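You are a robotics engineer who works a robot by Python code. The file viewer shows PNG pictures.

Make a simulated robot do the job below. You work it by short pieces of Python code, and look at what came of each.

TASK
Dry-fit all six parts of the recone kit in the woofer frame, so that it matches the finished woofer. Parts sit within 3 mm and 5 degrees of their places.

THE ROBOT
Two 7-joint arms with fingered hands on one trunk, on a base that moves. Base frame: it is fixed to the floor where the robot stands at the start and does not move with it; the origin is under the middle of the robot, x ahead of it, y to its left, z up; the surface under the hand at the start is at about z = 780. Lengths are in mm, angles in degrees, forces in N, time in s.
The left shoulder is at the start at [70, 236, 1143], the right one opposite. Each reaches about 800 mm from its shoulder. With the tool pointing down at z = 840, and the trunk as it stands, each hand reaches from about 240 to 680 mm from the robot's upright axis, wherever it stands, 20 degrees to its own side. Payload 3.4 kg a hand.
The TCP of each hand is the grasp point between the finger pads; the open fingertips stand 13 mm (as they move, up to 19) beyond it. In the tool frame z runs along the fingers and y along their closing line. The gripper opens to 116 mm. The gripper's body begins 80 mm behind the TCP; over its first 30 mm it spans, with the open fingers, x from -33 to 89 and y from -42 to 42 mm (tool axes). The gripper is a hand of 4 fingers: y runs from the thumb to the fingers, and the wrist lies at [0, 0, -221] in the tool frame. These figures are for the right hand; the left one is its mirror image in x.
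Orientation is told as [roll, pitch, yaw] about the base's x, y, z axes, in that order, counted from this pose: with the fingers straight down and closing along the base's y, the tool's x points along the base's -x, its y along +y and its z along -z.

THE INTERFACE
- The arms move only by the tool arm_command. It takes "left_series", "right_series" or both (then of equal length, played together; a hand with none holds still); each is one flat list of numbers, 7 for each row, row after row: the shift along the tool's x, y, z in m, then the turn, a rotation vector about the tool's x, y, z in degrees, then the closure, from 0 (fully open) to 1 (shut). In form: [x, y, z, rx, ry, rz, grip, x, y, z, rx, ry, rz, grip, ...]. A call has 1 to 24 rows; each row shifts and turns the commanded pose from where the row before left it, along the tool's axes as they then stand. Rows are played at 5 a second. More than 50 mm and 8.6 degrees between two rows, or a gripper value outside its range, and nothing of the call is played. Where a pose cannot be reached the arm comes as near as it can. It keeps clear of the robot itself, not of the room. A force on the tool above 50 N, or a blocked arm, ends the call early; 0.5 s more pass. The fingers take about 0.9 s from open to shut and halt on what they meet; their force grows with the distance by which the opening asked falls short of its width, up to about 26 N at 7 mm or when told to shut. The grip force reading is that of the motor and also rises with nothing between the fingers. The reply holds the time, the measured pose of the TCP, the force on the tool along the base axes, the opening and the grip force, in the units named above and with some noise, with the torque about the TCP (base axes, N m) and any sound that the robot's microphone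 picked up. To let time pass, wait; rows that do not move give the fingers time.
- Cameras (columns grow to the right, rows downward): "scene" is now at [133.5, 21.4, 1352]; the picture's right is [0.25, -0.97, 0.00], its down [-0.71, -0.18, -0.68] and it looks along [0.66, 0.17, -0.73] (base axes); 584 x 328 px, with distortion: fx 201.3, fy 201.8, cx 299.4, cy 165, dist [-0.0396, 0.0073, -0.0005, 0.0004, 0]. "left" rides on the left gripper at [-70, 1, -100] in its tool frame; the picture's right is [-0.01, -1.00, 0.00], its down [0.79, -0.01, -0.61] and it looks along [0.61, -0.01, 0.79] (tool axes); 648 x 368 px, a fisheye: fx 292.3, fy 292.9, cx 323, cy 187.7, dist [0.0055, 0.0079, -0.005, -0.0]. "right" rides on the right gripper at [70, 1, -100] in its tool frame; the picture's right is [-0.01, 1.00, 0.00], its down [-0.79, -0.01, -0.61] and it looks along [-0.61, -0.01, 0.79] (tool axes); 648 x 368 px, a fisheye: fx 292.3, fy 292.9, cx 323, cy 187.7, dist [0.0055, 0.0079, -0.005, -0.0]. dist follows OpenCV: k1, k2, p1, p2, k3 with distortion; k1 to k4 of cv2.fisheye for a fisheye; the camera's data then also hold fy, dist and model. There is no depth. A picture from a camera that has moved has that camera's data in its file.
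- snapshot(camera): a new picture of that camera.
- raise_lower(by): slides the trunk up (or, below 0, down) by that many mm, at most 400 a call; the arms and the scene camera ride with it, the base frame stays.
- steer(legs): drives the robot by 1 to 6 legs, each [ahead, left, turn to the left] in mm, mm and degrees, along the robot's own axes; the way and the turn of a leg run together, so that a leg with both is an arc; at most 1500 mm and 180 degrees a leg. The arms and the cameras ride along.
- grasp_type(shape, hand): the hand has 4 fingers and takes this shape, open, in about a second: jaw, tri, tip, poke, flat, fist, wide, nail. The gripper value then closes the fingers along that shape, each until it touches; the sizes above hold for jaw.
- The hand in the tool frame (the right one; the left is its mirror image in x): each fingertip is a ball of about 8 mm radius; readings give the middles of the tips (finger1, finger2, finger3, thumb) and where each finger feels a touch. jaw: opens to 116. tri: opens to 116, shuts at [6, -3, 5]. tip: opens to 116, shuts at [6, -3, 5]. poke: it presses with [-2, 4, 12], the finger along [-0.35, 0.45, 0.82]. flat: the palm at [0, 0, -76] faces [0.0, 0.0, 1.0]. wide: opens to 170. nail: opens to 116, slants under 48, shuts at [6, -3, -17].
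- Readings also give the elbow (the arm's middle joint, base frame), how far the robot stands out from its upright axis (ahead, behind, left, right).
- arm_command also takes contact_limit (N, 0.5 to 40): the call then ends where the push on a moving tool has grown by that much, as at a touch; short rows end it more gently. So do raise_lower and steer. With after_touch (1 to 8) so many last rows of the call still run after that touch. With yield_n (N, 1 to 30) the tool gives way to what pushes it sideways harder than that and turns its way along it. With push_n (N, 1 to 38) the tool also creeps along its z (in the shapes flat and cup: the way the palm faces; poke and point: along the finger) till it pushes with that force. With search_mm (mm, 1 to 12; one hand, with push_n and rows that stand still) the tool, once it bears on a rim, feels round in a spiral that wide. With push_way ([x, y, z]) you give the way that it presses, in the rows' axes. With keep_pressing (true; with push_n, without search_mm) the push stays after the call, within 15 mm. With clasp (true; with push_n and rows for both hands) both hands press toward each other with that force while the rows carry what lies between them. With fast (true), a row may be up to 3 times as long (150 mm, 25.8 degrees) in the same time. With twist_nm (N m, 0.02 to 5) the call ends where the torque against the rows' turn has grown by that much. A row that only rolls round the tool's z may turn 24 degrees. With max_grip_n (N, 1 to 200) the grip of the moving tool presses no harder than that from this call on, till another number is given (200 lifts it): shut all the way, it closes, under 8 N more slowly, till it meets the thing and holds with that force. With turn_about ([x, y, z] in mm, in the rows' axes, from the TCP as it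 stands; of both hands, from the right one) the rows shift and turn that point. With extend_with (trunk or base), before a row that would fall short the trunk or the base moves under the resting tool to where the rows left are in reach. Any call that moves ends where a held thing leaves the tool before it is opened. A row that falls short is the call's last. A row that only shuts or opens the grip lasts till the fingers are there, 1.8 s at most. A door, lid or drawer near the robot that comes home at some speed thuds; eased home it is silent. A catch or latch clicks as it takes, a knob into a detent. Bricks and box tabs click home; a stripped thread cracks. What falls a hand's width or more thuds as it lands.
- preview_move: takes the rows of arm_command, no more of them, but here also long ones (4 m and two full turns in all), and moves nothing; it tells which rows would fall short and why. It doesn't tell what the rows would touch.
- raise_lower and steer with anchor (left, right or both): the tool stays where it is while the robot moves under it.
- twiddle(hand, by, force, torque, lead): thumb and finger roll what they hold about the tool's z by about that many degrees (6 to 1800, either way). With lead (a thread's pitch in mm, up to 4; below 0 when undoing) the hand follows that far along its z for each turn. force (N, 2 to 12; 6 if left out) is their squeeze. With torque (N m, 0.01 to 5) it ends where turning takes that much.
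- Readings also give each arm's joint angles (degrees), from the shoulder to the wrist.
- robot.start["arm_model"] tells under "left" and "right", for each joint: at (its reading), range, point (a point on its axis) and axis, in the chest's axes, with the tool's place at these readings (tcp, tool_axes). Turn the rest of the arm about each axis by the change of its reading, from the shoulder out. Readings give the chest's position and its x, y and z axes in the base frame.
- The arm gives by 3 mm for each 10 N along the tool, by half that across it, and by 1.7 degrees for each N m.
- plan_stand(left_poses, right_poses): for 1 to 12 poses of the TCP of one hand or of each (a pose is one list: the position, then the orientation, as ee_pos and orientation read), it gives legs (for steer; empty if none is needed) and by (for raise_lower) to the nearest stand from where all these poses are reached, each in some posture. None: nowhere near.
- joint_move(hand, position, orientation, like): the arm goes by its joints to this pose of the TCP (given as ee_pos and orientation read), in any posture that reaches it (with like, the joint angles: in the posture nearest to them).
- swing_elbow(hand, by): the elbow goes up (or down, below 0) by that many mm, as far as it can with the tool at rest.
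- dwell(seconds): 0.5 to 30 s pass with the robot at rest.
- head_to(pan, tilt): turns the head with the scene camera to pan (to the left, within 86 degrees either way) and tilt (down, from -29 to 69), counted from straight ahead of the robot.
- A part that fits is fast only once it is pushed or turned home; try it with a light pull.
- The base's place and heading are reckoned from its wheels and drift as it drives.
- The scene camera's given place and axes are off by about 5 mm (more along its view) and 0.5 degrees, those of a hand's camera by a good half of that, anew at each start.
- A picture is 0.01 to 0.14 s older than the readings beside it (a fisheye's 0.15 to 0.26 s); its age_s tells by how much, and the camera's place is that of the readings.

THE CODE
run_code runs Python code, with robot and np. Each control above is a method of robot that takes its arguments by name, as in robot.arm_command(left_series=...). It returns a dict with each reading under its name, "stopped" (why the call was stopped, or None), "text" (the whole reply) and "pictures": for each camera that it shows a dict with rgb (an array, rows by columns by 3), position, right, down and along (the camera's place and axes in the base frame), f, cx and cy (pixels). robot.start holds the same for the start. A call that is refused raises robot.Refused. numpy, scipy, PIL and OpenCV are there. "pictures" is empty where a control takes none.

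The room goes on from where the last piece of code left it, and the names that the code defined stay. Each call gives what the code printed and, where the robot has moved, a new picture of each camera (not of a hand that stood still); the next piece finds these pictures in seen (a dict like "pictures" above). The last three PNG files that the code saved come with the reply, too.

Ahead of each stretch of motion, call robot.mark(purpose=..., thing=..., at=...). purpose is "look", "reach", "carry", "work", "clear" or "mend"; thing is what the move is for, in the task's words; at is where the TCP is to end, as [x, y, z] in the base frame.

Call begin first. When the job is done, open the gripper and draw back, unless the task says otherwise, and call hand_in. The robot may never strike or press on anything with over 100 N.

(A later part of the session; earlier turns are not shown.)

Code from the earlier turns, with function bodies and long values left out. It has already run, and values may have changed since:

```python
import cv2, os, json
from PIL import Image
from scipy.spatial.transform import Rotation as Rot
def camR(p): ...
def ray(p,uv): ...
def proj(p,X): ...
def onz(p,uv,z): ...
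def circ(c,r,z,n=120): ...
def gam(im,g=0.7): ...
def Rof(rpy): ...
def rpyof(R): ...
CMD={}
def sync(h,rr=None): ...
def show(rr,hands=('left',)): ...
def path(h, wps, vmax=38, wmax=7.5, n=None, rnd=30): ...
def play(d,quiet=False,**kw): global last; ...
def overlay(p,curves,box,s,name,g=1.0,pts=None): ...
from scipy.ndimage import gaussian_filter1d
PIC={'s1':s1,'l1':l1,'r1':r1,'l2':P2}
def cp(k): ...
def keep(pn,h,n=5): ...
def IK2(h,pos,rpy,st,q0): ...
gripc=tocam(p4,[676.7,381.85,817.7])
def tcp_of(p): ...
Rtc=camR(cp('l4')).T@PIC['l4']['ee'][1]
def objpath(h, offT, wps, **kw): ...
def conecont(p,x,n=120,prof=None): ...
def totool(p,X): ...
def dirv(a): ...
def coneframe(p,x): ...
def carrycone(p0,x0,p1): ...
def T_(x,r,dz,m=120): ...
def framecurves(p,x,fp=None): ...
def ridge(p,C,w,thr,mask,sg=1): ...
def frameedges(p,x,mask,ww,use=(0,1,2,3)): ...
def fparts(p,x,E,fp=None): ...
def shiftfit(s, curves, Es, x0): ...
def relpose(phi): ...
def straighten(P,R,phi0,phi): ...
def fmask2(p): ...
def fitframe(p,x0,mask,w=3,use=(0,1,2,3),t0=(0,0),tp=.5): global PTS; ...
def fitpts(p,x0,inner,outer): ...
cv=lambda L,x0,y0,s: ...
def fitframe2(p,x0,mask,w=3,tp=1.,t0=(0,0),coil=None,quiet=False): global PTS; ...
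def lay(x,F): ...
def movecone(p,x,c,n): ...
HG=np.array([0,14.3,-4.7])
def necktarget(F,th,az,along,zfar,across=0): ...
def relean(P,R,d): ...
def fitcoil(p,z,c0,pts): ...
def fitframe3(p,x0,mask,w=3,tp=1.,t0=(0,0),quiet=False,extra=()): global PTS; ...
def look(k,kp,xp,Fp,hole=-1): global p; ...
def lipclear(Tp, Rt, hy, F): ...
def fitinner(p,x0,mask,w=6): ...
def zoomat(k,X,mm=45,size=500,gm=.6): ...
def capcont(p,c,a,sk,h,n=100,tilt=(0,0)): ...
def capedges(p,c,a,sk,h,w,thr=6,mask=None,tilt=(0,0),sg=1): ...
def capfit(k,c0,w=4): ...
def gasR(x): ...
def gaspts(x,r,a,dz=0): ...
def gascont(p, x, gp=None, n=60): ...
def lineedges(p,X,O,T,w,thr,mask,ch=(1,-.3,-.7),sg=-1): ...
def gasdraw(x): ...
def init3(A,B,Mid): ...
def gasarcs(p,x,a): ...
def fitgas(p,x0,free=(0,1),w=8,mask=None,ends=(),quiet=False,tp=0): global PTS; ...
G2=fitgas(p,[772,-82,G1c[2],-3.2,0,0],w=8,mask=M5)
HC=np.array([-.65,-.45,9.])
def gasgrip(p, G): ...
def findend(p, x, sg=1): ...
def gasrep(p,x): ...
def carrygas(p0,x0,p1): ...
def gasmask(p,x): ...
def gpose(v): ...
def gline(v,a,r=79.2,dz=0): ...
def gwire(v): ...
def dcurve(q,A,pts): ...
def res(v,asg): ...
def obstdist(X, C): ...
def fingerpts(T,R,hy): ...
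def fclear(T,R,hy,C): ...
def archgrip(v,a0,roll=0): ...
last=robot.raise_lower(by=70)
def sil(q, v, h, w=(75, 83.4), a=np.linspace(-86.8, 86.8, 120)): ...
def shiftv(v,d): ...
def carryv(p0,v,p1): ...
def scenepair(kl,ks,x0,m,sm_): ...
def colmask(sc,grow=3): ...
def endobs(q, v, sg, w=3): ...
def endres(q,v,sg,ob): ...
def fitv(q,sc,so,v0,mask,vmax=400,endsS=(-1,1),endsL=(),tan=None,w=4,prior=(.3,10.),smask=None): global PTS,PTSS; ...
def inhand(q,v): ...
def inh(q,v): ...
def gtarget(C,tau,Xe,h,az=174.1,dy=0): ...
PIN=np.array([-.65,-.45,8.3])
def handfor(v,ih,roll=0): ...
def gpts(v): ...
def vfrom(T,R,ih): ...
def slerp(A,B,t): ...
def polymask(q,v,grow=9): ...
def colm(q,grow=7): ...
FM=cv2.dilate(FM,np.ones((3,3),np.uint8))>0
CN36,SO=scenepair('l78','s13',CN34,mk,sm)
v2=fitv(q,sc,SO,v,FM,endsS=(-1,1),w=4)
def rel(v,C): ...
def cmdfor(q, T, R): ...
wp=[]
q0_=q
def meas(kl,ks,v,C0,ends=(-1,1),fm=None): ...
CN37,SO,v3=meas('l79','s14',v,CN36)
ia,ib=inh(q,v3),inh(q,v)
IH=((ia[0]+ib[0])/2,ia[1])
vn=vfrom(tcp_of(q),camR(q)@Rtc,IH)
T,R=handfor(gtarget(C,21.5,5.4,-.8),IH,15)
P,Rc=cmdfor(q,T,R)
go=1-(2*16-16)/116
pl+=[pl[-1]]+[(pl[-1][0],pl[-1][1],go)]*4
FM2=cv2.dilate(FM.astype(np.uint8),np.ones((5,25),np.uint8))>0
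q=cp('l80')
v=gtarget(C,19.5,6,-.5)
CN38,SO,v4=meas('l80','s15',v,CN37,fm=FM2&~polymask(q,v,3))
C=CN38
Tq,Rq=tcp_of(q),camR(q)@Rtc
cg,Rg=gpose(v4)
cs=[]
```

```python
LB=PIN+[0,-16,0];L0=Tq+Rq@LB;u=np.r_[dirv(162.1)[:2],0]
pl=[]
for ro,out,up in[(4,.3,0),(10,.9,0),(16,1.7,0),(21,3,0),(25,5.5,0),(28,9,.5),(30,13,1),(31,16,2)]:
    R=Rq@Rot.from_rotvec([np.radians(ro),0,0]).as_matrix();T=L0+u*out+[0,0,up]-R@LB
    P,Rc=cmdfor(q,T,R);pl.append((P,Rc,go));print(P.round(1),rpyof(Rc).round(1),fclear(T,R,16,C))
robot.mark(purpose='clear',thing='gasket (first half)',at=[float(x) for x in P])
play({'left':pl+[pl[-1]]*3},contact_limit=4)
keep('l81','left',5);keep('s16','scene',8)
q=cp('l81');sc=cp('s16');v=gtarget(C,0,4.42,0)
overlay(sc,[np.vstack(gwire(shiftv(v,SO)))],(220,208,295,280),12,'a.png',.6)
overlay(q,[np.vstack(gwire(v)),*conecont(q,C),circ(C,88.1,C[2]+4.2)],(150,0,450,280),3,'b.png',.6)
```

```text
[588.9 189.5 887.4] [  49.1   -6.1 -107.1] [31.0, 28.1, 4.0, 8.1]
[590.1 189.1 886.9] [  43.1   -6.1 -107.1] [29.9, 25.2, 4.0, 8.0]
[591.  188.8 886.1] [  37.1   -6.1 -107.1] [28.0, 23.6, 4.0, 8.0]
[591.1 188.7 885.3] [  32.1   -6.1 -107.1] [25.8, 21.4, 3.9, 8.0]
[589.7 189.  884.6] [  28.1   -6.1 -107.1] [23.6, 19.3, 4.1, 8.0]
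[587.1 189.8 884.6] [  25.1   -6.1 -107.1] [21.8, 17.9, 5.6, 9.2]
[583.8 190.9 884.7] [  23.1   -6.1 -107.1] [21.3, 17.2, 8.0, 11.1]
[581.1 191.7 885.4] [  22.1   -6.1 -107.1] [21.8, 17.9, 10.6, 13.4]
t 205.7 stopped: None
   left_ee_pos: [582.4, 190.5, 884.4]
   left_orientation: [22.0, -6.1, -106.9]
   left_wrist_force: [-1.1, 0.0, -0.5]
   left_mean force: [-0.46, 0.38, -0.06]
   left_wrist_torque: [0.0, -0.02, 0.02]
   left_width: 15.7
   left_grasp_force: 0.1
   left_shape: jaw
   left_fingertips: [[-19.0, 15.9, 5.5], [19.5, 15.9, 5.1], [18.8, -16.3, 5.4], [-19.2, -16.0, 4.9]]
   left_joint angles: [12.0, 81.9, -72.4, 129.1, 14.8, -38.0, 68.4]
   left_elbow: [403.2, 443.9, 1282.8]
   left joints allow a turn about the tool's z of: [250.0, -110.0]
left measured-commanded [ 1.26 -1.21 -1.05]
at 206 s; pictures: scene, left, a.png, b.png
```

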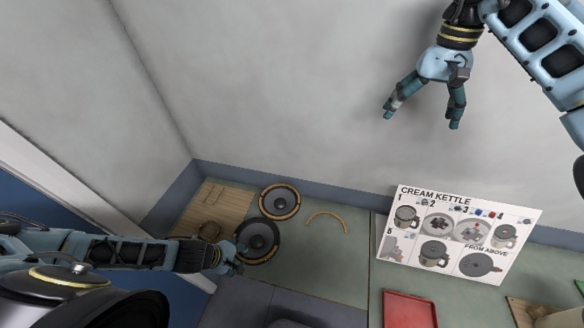

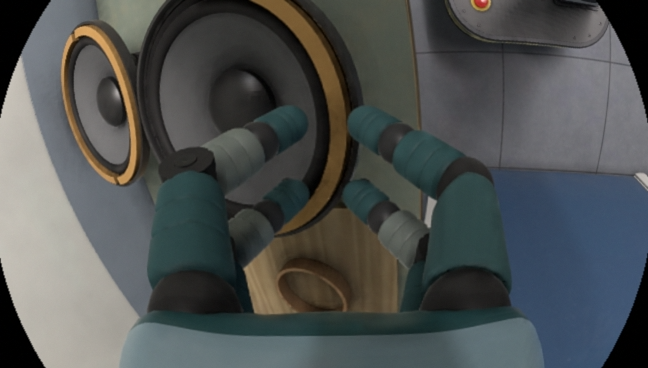

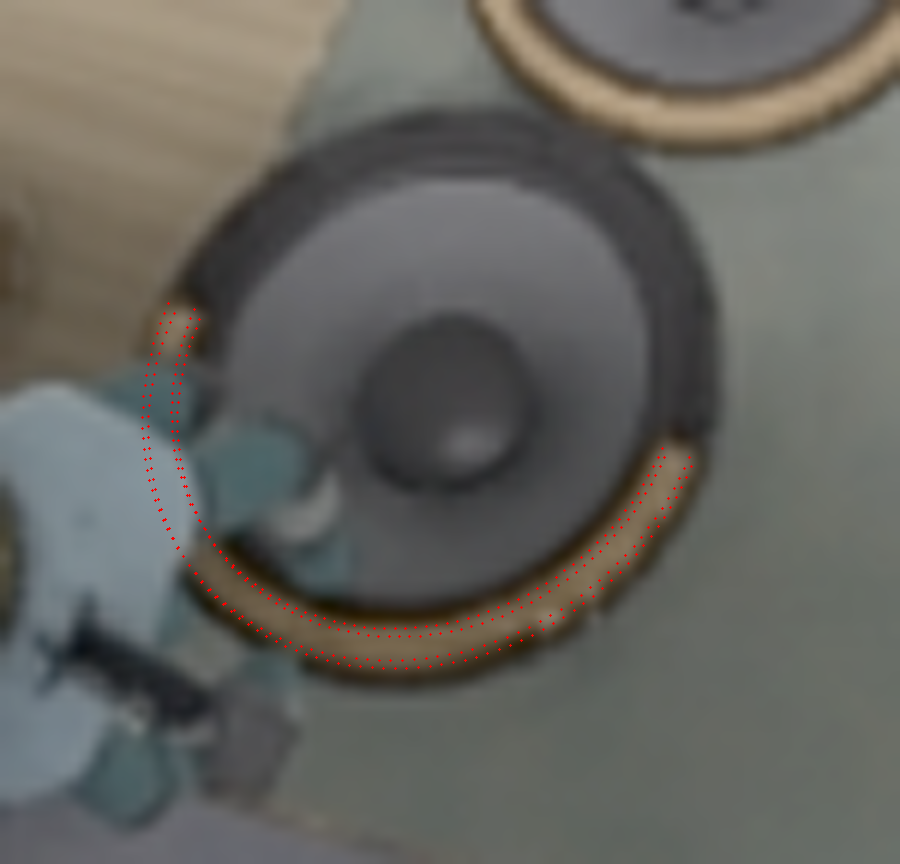

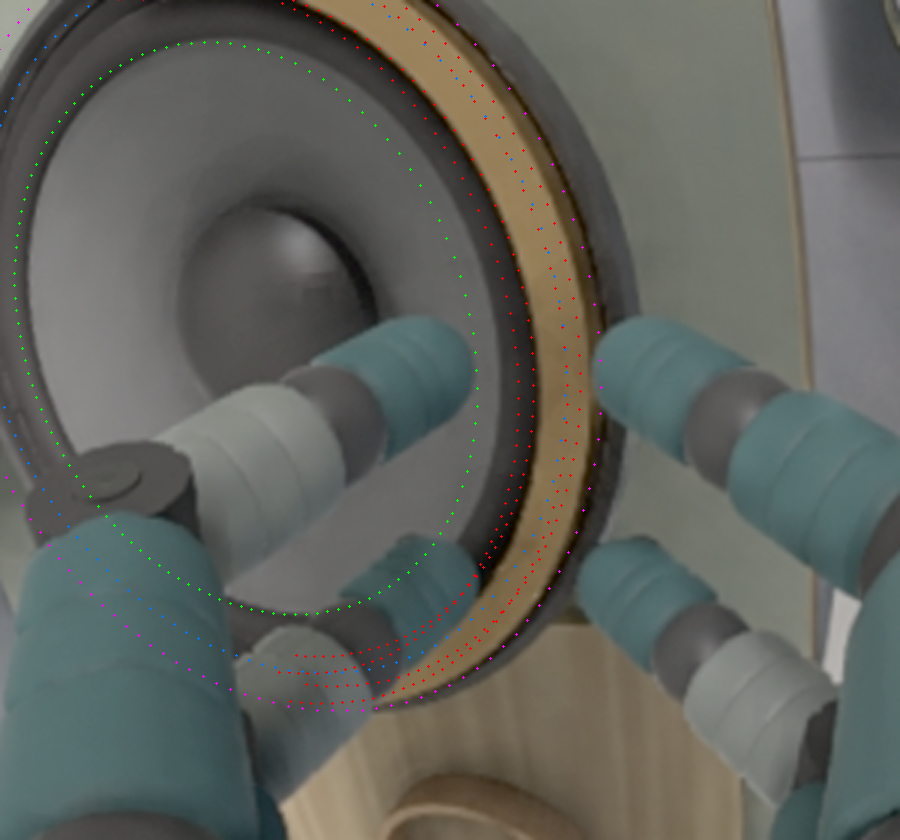

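```python
x0=CN38.copy();x0[:3]+=[-3,0,-2]
mk=FM2|colm(q,5)
CN39,SO=scenepair('l81','s16',x0,mk,colmask(sc,3)|polymask(sc,shiftv(v,SO),5))
v=gtarget(CN39,0,4.42,0)
v5=fitv(q,sc,SO,v,FM2&~(polymask(q,v,7)&~colm(q,1))|FM,endsS=(-1,1),w=3);rel(v5,CN39)
overlay(q,[np.vstack([gline(v,np.linspace(-86.8,86.8,150),r_,dz) for r_,dz in[(83.4,-4.1),(75,-4.1)]]),*conecont(q,CN39)[:1],circ(CN39,88.1,CN39[2]+4.2),circ(CN39,85,CN39[2]+4.2)],(130,0,380,250),4,'b.png',.6)
G1=fitgas(q,np.r_[CN39[:3]+[0,0,8.2],174.1,0,0],free=(0,1),w=3,mask=FM);print(G1[:3]-CN39[:3])
```

```text
inner [658.94 162.57 848.89   0.08   0.19] 113 0.06
  scene shift [ 2.69 -1.29  0.61] 109 [0.17 0.18 0.04]
  fit [75, 183] [0.16, 0.09] ends [0.08 0.08] [] tan [] bias -0.29 [9.8, 8.4]
  bottom: end- [  3.4 -77.8  -4.3] middle [79.   0.4  0.2] end+ [ 5.1 80.3 -1. ] tau 2.2
  gasket [659.25 163.27 857.09 174.1    0.     0.  ] 88 0.3 middle [580.47 171.41 857.09] sd [0.03 0.06]
[0.31 0.7  8.2 ]
at 206 s; pictures: b.png
```

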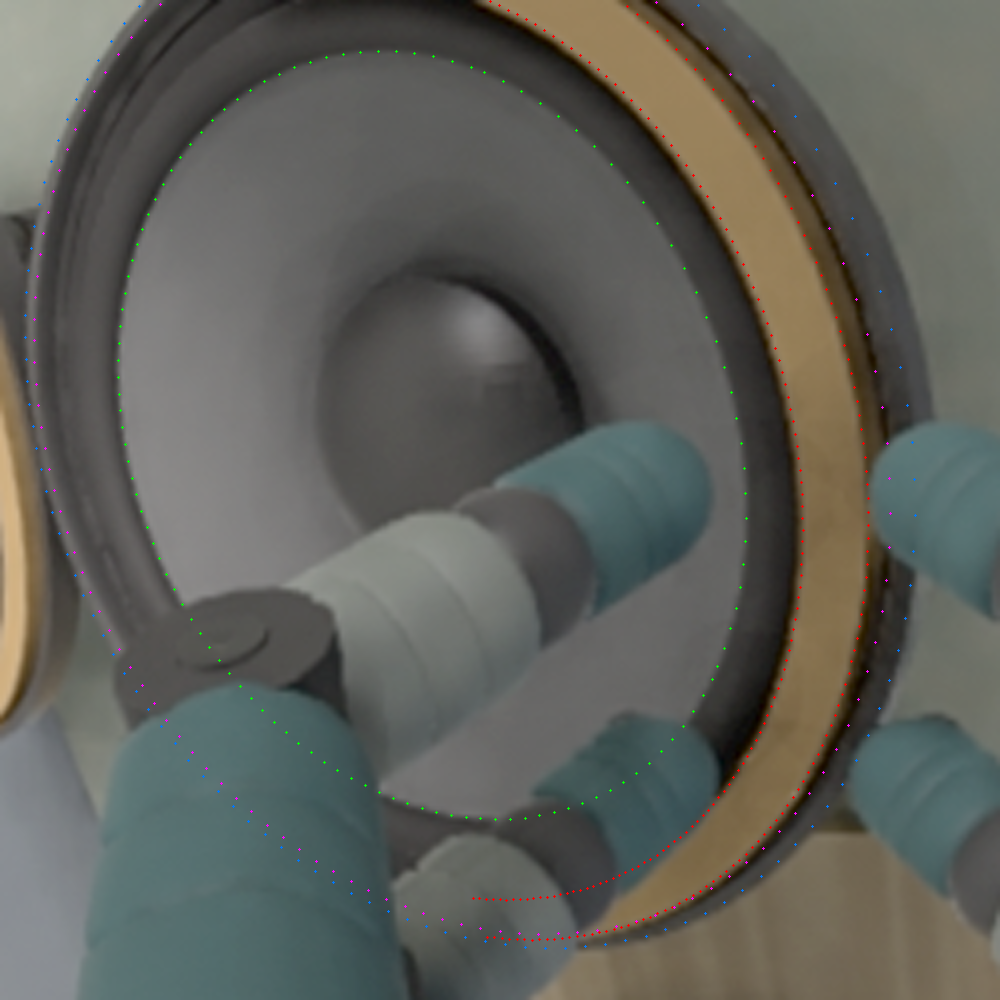

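```python
for k in list(PIC)[-40:]:
    p=PIC[k]
    print(k,(p['ee'][0],rpyof(p['ee'][1]).round(1)) if 'ee' in p else '')
print(G2,HC,HG,gripc)
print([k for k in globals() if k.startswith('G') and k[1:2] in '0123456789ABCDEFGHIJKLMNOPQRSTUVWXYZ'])
```

```text
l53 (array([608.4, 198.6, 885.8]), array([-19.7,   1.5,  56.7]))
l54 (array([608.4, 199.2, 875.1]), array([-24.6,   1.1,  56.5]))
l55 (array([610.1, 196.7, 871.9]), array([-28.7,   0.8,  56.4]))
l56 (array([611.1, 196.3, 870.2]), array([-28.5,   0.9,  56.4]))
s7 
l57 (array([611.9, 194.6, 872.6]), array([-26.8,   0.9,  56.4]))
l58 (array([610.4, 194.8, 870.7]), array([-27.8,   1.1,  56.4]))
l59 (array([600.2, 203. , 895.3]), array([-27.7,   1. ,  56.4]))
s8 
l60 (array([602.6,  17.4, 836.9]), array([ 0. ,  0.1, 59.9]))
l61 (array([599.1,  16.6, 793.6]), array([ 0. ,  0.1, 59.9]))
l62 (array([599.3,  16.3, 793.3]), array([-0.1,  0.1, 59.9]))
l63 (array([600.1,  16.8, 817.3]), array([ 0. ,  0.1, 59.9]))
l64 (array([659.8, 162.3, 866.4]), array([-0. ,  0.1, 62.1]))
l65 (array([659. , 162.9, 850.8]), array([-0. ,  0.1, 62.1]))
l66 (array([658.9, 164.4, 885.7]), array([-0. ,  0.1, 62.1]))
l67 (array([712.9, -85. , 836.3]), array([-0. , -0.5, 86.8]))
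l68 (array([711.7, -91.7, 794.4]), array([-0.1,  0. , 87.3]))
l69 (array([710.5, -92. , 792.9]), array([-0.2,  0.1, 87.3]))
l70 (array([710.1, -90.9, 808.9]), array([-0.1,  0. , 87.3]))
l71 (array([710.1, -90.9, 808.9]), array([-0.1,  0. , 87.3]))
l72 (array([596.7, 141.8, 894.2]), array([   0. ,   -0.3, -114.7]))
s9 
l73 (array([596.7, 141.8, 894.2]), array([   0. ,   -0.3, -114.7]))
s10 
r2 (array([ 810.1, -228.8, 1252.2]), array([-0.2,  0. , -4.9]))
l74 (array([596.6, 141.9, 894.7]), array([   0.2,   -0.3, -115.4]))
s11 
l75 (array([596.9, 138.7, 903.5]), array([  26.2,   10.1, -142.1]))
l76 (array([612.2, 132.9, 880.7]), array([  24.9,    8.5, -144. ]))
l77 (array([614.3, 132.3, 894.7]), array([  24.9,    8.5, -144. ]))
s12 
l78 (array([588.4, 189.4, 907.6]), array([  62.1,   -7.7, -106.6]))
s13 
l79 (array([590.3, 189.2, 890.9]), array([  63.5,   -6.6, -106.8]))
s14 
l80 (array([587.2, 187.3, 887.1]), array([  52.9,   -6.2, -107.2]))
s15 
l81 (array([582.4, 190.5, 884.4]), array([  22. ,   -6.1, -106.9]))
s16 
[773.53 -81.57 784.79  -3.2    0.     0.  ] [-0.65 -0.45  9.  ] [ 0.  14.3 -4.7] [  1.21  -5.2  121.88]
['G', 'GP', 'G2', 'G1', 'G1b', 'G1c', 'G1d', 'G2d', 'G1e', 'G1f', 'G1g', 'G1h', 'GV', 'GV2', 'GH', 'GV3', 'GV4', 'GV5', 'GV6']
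at 206 s; pictures: none, as the robot has not moved
```

```python
ims=[]
for k in['l68','l69','l70','l71']:
    p=cp(k);ims.append(cv2.resize(gam(p['rgb'],.7)[0:250,200:450],None,fx=2.4,fy=2.4,interpolation=cv2.INTER_CUBIC));print(k,tcp_of(p),PIC[k]['ee'][0],PIC[k]['cmd'][0])
Image.fromarray(np.vstack([np.hstack(ims[:2]),np.hstack(ims[2:])])).save('a.png')
for n in['G1b','G1c','G1d','G2d','G1e','G1f','G1g','G1h']:print(n,globals()[n])
Image.fromarray(cv2.resize(gam(cp('l67')['rgb'],.7),None,fx=2,fy=2,interpolation=cv2.INTER_CUBIC)).save('b.png')
```

```text
l68 [710.38 -92.62 794.4 ] [711.7 -91.7 794.4] [710.   -93.31 790.  ]
l69 [713.08 -92.03 792.45] [710.5 -92.  792.9] [711.7 -91.7 794.4]
l70 [713.29 -93.18 811.04] [710.1 -90.9 808.9] [710.5 -92.  812.9]
l71 [713.25 -93.14 811.12] [710.1 -90.9 808.9] [710.5 -92.  812.9]
G1b [637.93 -86.79 787.   -39.67   0.     0.  ]
G1c [636.28 -87.93 784.79  -2.91   0.     0.  ]
G1d [633.64 -89.64 783.06  -2.91   0.     0.  ]
G2d [771.21 -83.6  783.06  -3.2    0.     0.  ]
G1e [636.33 -88.54 783.05  -2.91   0.     0.  ]
G1f [636.48 -89.09 799.11  -2.86   0.26  -1.28]
G1g [636.43 -89.02 799.25  -2.86   0.27  -1.21]
G1h [664.17 101.32 893.82 155.11 -13.84   4.67]
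at 206 s; pictures: a.png, b.png
```

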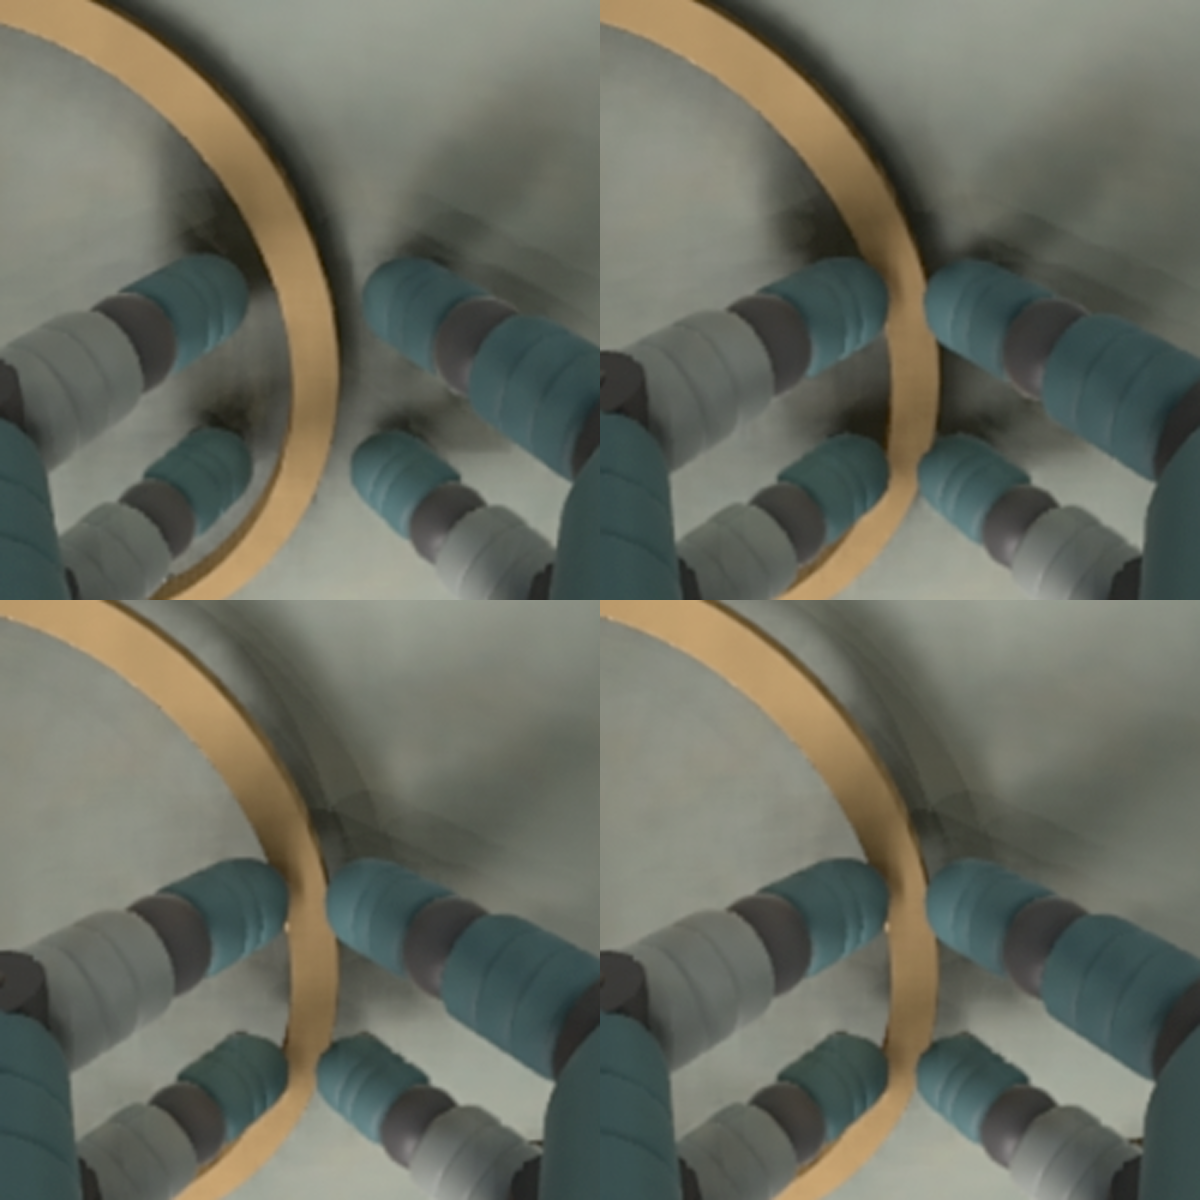

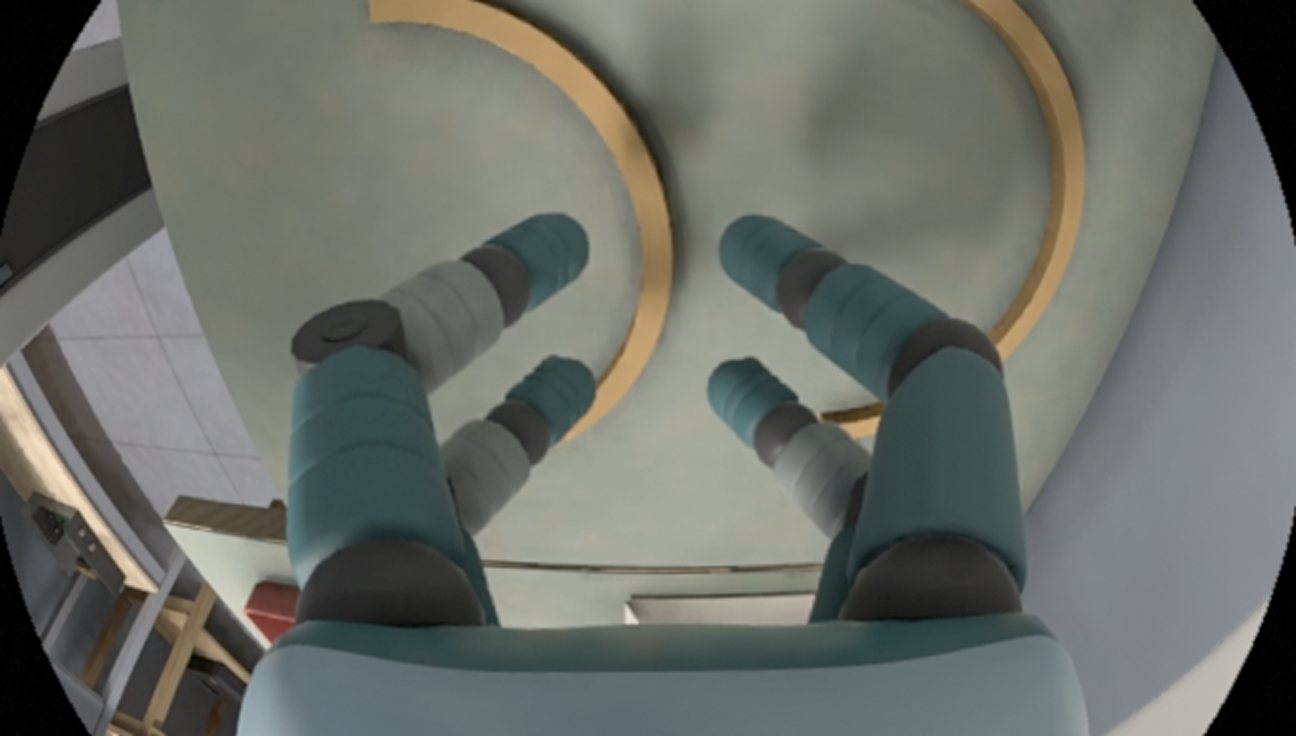

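```python
p=cp('l67')
Image.fromarray(cv2.resize(gam(p['rgb'],.7)[:,420:],None,fx=3,fy=3,interpolation=cv2.INTER_CUBIC)).save('a.png')
im=p['rgb'].astype(float);d=im[...,2]-im[...,1]
for v_ in range(40,250,20):
    row=gaussian_filter1d(d[v_],1,order=1);u0=500+row[500:615].argmax();print(v_,u0,onz(p,[(u0,v_)],776.)[0].round(1))
sc=cp('s16');Image.fromarray(cv2.resize(gam(sc['rgb'],.7)[150:270,240:440],None,fx=6,fy=6,interpolation=cv2.INTER_CUBIC)).save('b.png')
im=sc['rgb'].astype(float);d=im[...,2]-im[...,1]
for u_ in range(305,390,10):
    col=gaussian_filter1d(d[:,u_],.8,order=1);v0=190+col[190:222].argmin();print(u_,v0,onz(sc,[(u_,v0)],778.5)[0].round(1))
G2s=fitgas(sc,np.r_[772,-82,786.5,-3.2,0,0],w=2)
```

```text
40 533 [846.1 -30.8 776. ]
60 539 [854.1 -43.1 776. ]
80 542 [860.4 -56.4 776. ]
100 541 [863.9 -70.8 776. ]
120 537 [865.1 -86.2 776. ]
140 530 [ 863.9 -102.6  776. ]
160 518 [ 858.1 -119.9  776. ]
180 555 [ 909.7 -140.4  776. ]
200 545 [ 908.  -162.4  776. ]
220 534 [ 906.  -186.3  776. ]
240 522 [ 903.5 -212.9  776. ]
305 196 [919.1  20.1 778.5]
315 212 [845.3 -35.  778.5]
325 210 [862.5 -76.9 778.5]
335 213 [ 855.3 -120.8  778.5]
345 205 [ 902.8 -162.7  778.5]
355 207 [ 900.1 -206.8  778.5]
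365 209 [ 897.4 -250.4  778.5]
375 211 [ 894.7 -293.5  778.5]
385 213 [ 891.9 -336.1  778.5]
  gasket [771.37 -86.42 786.5   -3.2    0.     0.  ] 180 0.25 middle [850.44 -90.84 786.5 ] sd [0.24 0.28]
at 206 s; pictures: a.png, b.png
```

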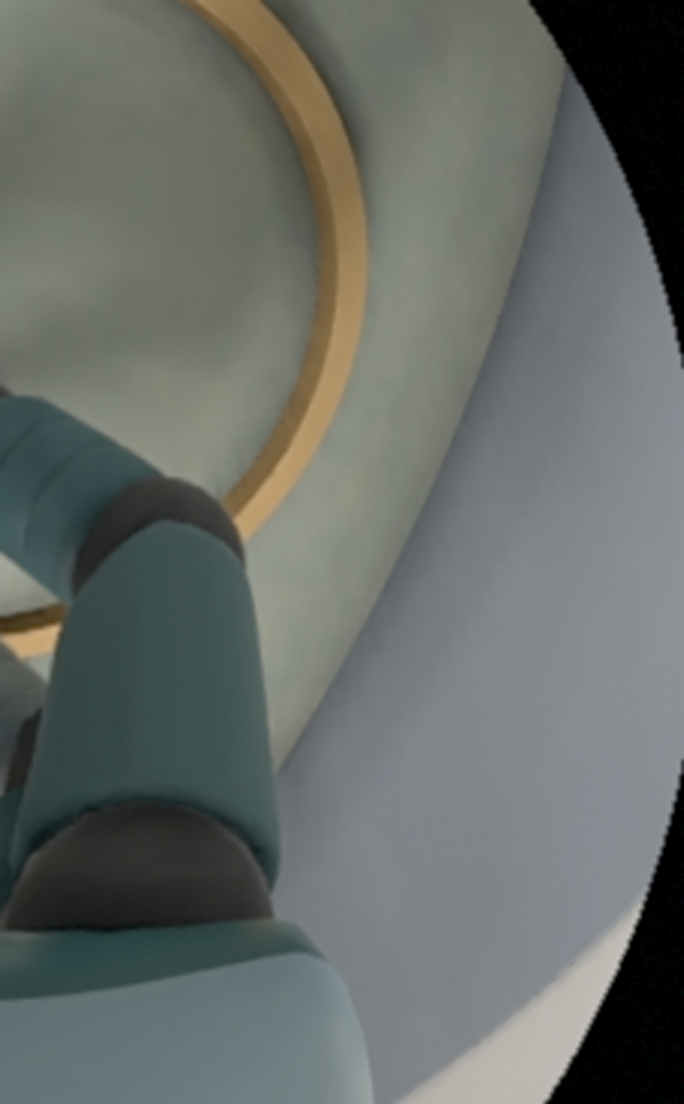

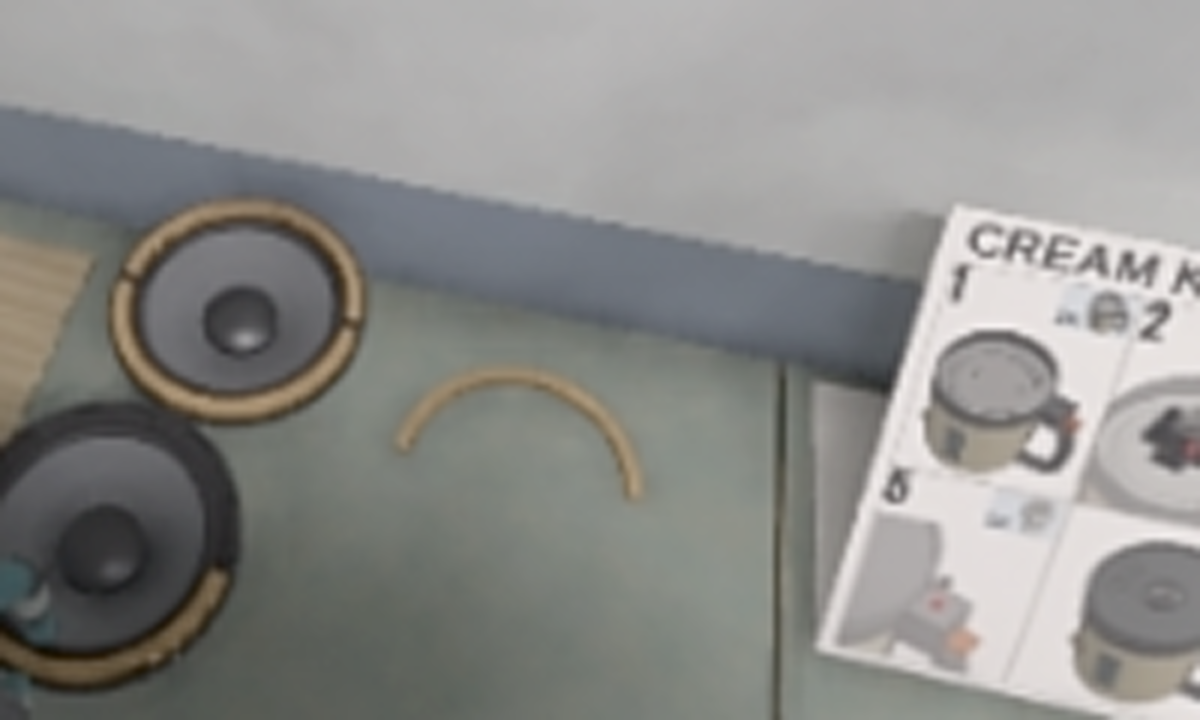

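```python
for k in['l68','l69','l80']:
    p=cp(k);im=p['rgb'].astype(float);o=totool(p,p['position'])[0];Rt=camR(p)@Rtc;out=[]
    for v_ in range(150,310,15):
        teal=(im[v_,:,1]-im[v_,:,0]>14)&(im[v_,:,2]-im[v_,:,0]>12)&(im[v_,:,2]-im[v_,:,1]<8)&(im[v_,:,1]<135);us=np.where(teal[330:530])[0]
        if len(us)==0:continue
        d=ray(p,[(330+us.max(),v_)])[0]@Rt;X=o+d*(-19.6-o[0])/d[0];out.append((330+int(us.max()),v_,X[1:].round(0).tolist()))
    print(k,out)
q0=np.array(last['left_joint angles'])
for yaw in(-93.2,86.8):
  for cz in(1300,1250,1200,1170,1140,1100,1050):
    st=(272.7,-46,-5,cz);o=[]
    qs=q0 if yaw<0 else np.r_[q0[:6],q0[6]-170]
    for pos in([737,155,872],[848,-88,792]):
        qq,mg,el=IK2('left',pos,[0,0,yaw],st,qs);qs=qq;o+=[round(mg,1),qq.round(0),el.round(0)]
    print(yaw,cz,*o)
```

```text
l68 [(455, 150, [-48.0, -11.0]), (442, 165, [-39.0, -22.0]), (486, 180, [-52.0, -30.0]), (494, 195, [-51.0, -38.0]), (498, 210, [-49.0, -45.0]), (500, 225, [-47.0, -51.0]), (503, 240, [-45.0, -57.0]), (505, 255, [-43.0, -62.0]), (508, 270, [-42.0, -66.0])]
l69 [(448, 150, [-45.0, -11.0]), (434, 165, [-36.0, -22.0]), (481, 180, [-50.0, -30.0]), (488, 195, [-49.0, -38.0]), (492, 210, [-47.0, -45.0]), (495, 225, [-45.0, -51.0]), (499, 240, [-44.0, -56.0]), (503, 255, [-43.0, -61.0]), (506, 270, [-41.0, -66.0])]
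l80 [(455, 150, [-48.0, -11.0]), (445, 165, [-40.0, -22.0]), (486, 180, [-52.0, -30.0]), (494, 195, [-51.0, -38.0]), (497, 210, [-49.0, -45.0]), (500, 225, [-47.0, -51.0]), (503, 240, [-45.0, -57.0]), (505, 255, [-43.0, -62.0]), (508, 270, [-42.0, -66.0]), (508, 285, [-40.0, -70.0]), (420, 300, [-18.0, -71.0])]
-93.2 1300 34.4 [ 41.  48. -64.  95.  58. -81.  44.] [ 517.  356. 1158.] -21.3 [ 56. -15. -70.  11.  54. -55.  31.] [ 570.   66. 1167.]
-93.2 1250 28.3 [ 44.  51. -61. 102.  62. -87.  46.] [ 520.  367. 1124.] -8.6 [ 62. -16. -75.  11.  61. -64.  31.] [ 580.   61. 1139.]
-93.2 1200 22.3 [ 48.  53. -59. 106.  66. -93.  47.] [ 524.  373. 1090.] 1.0 [ 67. -17. -72.  12.  62. -72.  31.] [ 587.   57. 1112.]
-93.2 1170 19.1 [ 52.  54. -58. 108.  70. -96.  48.] [ 528.  376. 1072.] 6.9 [ 73. -16. -89.  14.  80. -75.  32.] [ 594.   60. 1095.]
-93.2 1140 18.3 [ 60.  56. -63. 109.  75. -97.  50.] [ 534.  381. 1065.] 15.0 [ 74.  -8. -84.  29.  76. -80.  40.] [ 610.   94. 1071.]
-93.2 1100 17.7 [ 72.  58. -70. 110.  83. -97.  52.] [ 540.  385. 1058.] 18.6 [ 77.  -4. -80.  37.  74. -86.  43.] [ 619.  111. 1043.]
-93.2 1050 17.2 [ 88.  59. -81. 109.  92. -98.  52.] [ 543.  387. 1051.] 21.0 [ 85.  -2. -88.  42.  85. -88.  45.] [ 626.  121. 1027.]
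86.8 1300 34.8 [  42.   49.  -65.   95.   59.  -80. -136.] [ 519.  357. 1160.] -21.3 [  56.  -15.  -71.   11.   54.  -55. -149.] [ 570.   66. 1167.]
86.8 1250 28.7 [  45.   51.  -62.  102.   63.  -86. -134.] [ 521.  367. 1126.] -8.6 [  62.  -16.  -74.   11.   61.  -64. -149.] [ 580.   61. 1139.]
86.8 1200 22.6 [  49.   53.  -59.  106.   67.  -92. -132.] [ 525.  374. 1092.] 0.6 [  67.  -17.  -64.   12.   53.  -73. -150.] [ 587.   57. 1112.]
86.8 1170 19.2 [  52.   54.  -58.  108.   70.  -96. -131.] [ 528.  376. 1073.] 7.0 [  73.  -16.  -89.   14.   80.  -75. -148.] [ 594.   60. 1095.]
86.8 1140 18.3 [  60.   56.  -63.  109.   75.  -97. -130.] [ 534.  381. 1065.] 15.0 [  74.   -8.  -84.   29.   76.  -80. -140.] [ 610.   94. 1071.]
86.8 1100 17.7 [  72.   58.  -70.  110.   83.  -97. -128.] [ 540.  385. 1058.] 18.6 [  77.   -4.  -80.   37.   74.  -86. -137.] [ 619.  111. 1043.]
86.8 1050 17.2 [  88.   59.  -81.  109.   92.  -98. -128.] [ 543.  387. 1051.] 21.0 [  85.   -2.  -88.   42.   85.  -88. -135.] [ 626.  121. 1027.]
at 206 s; pictures: none, as the robot has not moved
```

```python
ims=[]
for ks,kl in[('s12','l77'),('s16','l81'),('s9','l72'),('s13','l78')]:
    p,R=PIC[kl]['ee'];W=p+R@[0,0,-221];im=zoomat(ks,W,100,500,.7)
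    for r_ in(40,50,60):cv2.circle(im,(250,250),int(r_*2.5),(255,0,0),1)
    ims.append(im)
Image.fromarray(np.vstack([np.hstack(ims[:2]),np.hstack(ims[2:])])).save('a.png')
Image.fromarray(cv2.resize(gam(sc['rgb'],.8)[120:240,130:290],None,fx=6,fy=6,interpolation=cv2.INTER_CUBIC)).save('b.png')
```

```text
at 206 s; pictures: a.png, b.png
```

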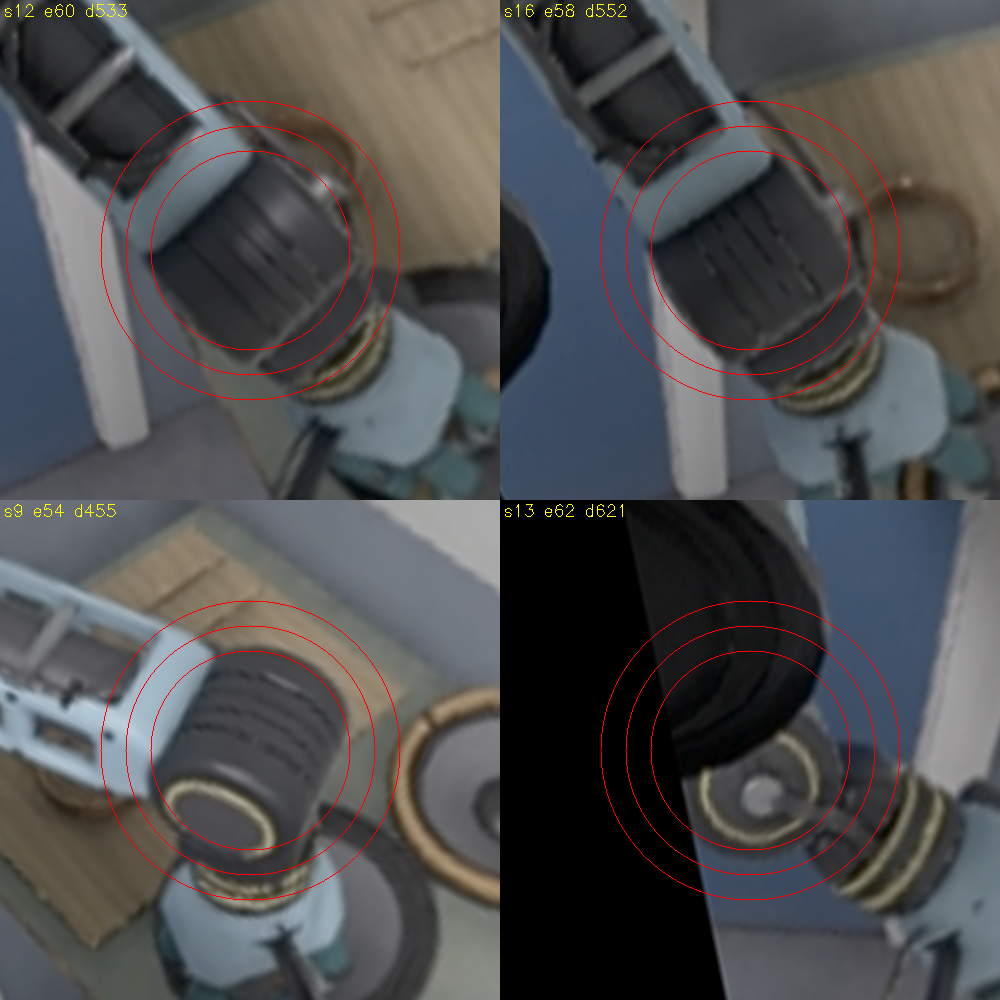

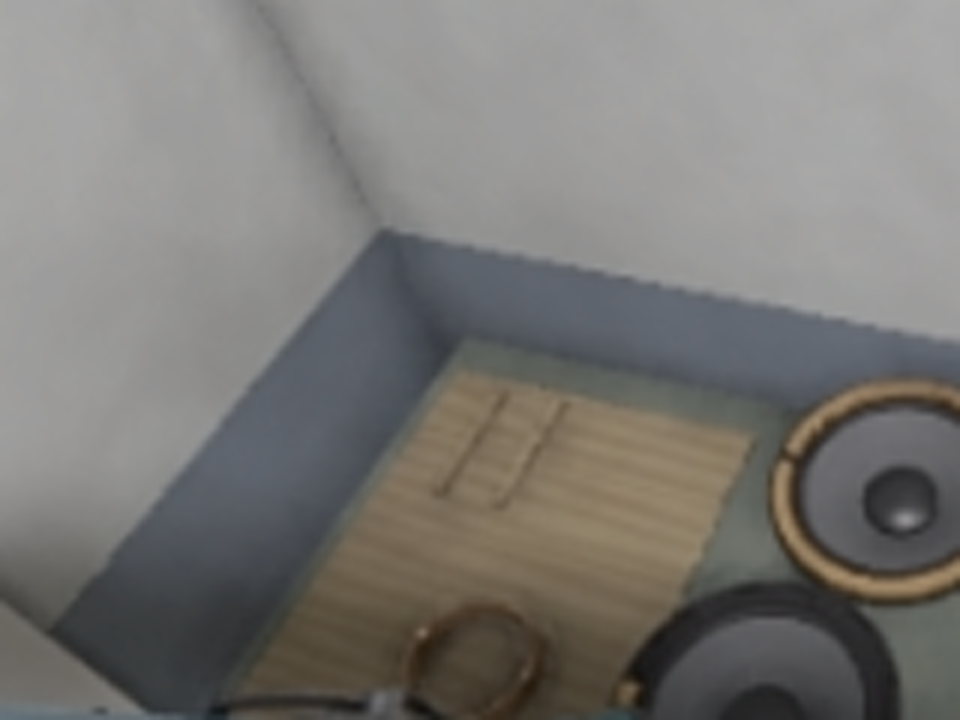

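```python
sc=cp('s16');o=sc['position'];d=ray(sc,[(399,184.5)])[0];print('poster corner',[(o+d*(x-o[0])/d[0]).round(0) for x in(860,880,895)])
q=cp('l81')
def virt(T,R):
    A=R@(camR(q)@Rtc).T;p=dict(q);p['position']=T+A@(q['position']-tcp_of(q))
    for k in('right','down','along'):p[k]=A@np.array(q[k])
    return p
C=CN39;lug=[C[:3]+np.r_[83*dirv(a)[:2],4] for a in(84.1,264.1)]
for T in([737,155,905],[720,125,905],[700,130,910],[680,135,910],[735,130,905],[750,130,905]):
    p=virt(np.array(T,float),Rof([0,0,-95.9]));U=proj(p,np.array(lug+[[745,140,858]]));print(T,U.round(0).tolist(),[bool(FM2[int(np.clip(v_,0,367)),int(u_)]) for u_,v_ in U])
```

```text
poster corner [array([ 860., -303., 1018.]), array([ 880., -315.,  994.]), array([ 895., -324.,  977.])]
[737, 155, 905] [[426.0, 226.0], [477.0, -11.0], [307.0, 103.0]] [True, False, True]
[720, 125, 905] [[401.0, 254.0], [447.0, 41.0], [285.0, 154.0]] [True, False, True]
[700, 130, 910] [[377.0, 247.0], [410.0, 30.0], [252.0, 146.0]] [True, False, True]
[680, 135, 910] [[353.0, 245.0], [372.0, 21.0], [220.0, 143.0]] [True, False, True]
[735, 130, 905] [[419.0, 248.0], [473.0, 33.0], [309.0, 144.0]] [True, False, True]
[750, 130, 905] [[436.0, 246.0], [495.0, 35.0], [335.0, 142.0]] [True, False, True]
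at 206 s; pictures: none, as the robot has not moved
```

```python
robot.mark(purpose='reach',thing='gasket (second half)',at=[668,125,915])
pl=path('left',[([590,184,908],[16,-4,-104],None),([668,125,915],[0,0,-95],None)],vmax=32,rnd=18)
play({'left':pl+[pl[-1]]})
last=robot.raise_lower(by=-200,anchor='left');show(last,('left','right'));print(last['text'][-420:])
sync('left');sync('right')
keep('l82','left',5);keep('s17','scene',8)
Image.fromarray(cv2.resize(gam(cp('l82')['rgb'],.6),None,fx=2,fy=2,interpolation=cv2.INTER_CUBIC)).save('a.png')
```

```text
t 207.7 stopped: None
   left_ee_pos: [668.4, 122.4, 915.5]
   left_orientation: [-0.1, 0.2, -95.0]
   left_wrist_force: [-1.0, -0.2, -0.6]
   left_wrist_torque: [-0.02, -0.02, -0.02]
   left_width: 15.7
   left_grasp_force: 0.0
   left_shape: jaw
   left_fingertips: [[-19.0, 15.9, 5.5], [19.5, 15.9, 5.1], [18.8, -16.3, 5.4], [-19.2, -16.0, 4.9]]
   left_joint angles: [36.6, 51.6, -67.1, 110.6, 53.3, -81.5, 55.1]
   left_elbow: [496.1, 366.1, 1199.0]
   left joints allow a turn about the tool's z of: [240.0, -170.0]
left measured-commanded [ 0.4 -2.6  0.5]
t 211.2 stopped: None
   left_ee_pos: [669.6, 122.9, 915.7]
   left_orientation: [0.0, 0.2, -95.0]
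   left_wrist_force: [-0.3, 0.2, 0.4]
   left_wrist_torque: [-0.01, -0.02, -0.02]
   left_width: 15.7
   left_grasp_force: 0.1
   left_shape: jaw
   left_fingertips: [[-19.0, 15.9, 5.5], [19.5, 15.9, 5.1], [18.8, -16.3, 5.4], [-19.2, -16.0, 4.9]]
   left_joint angles: [54.5, 56.2, -53.4, 126.3, 77.6, -105.8, 62.1]
   left_elbow: [526.6, 383.9, 1058.3]
   right_ee_pos: [808.9, -227.3, 1121.3]
   right_orientation: [-0.2, 0.0, -4.9]
   right_wrist_force: [0.9, -0.2, 0.9]
   right_wrist_torque: [-0.01, -0.02, 0.01]
   right_width: 116.0
   right_grasp_force: 0.1
   right_shape: jaw
   right_fingertips: [[19.5, 66.6, 5.2], [-19.3, 65.5, 4.1], [-19.5, -66.5, 5.6], [19.1, -65.6, 4.4]]
   right_joint angles: [103.3, 19.0, -72.7, 59.7, -89.7, 114.9, 132.7]
   right_elbow: [568.4, -374.7, 1216.4]
.5, 5.6], [19.1, -65.6, 4.4]]
right_joint angles: [103.3, 19.0, -72.7, 59.7, -89.7, 114.9, 132.7]
right_elbow: [568.4, -374.7, 1216.4]
trunk travel left (down, up): [-653.0, 287.0]
robot x, y, heading: [268.9, -46.3, -5.0]
stands out: [604.0, 263.0, 523.0, 373.0]
chest position: [272.1, -45.8, 1147.6]
chest axes: [[0.9963, -0.086, -0.0031], [0.086, 0.9963, -0.0005], [0.0031, 0.0003, 1.0]]
head pan, tilt: [14.3, 47.0]
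at 211 s; pictures: scene, right, left, a.png
```

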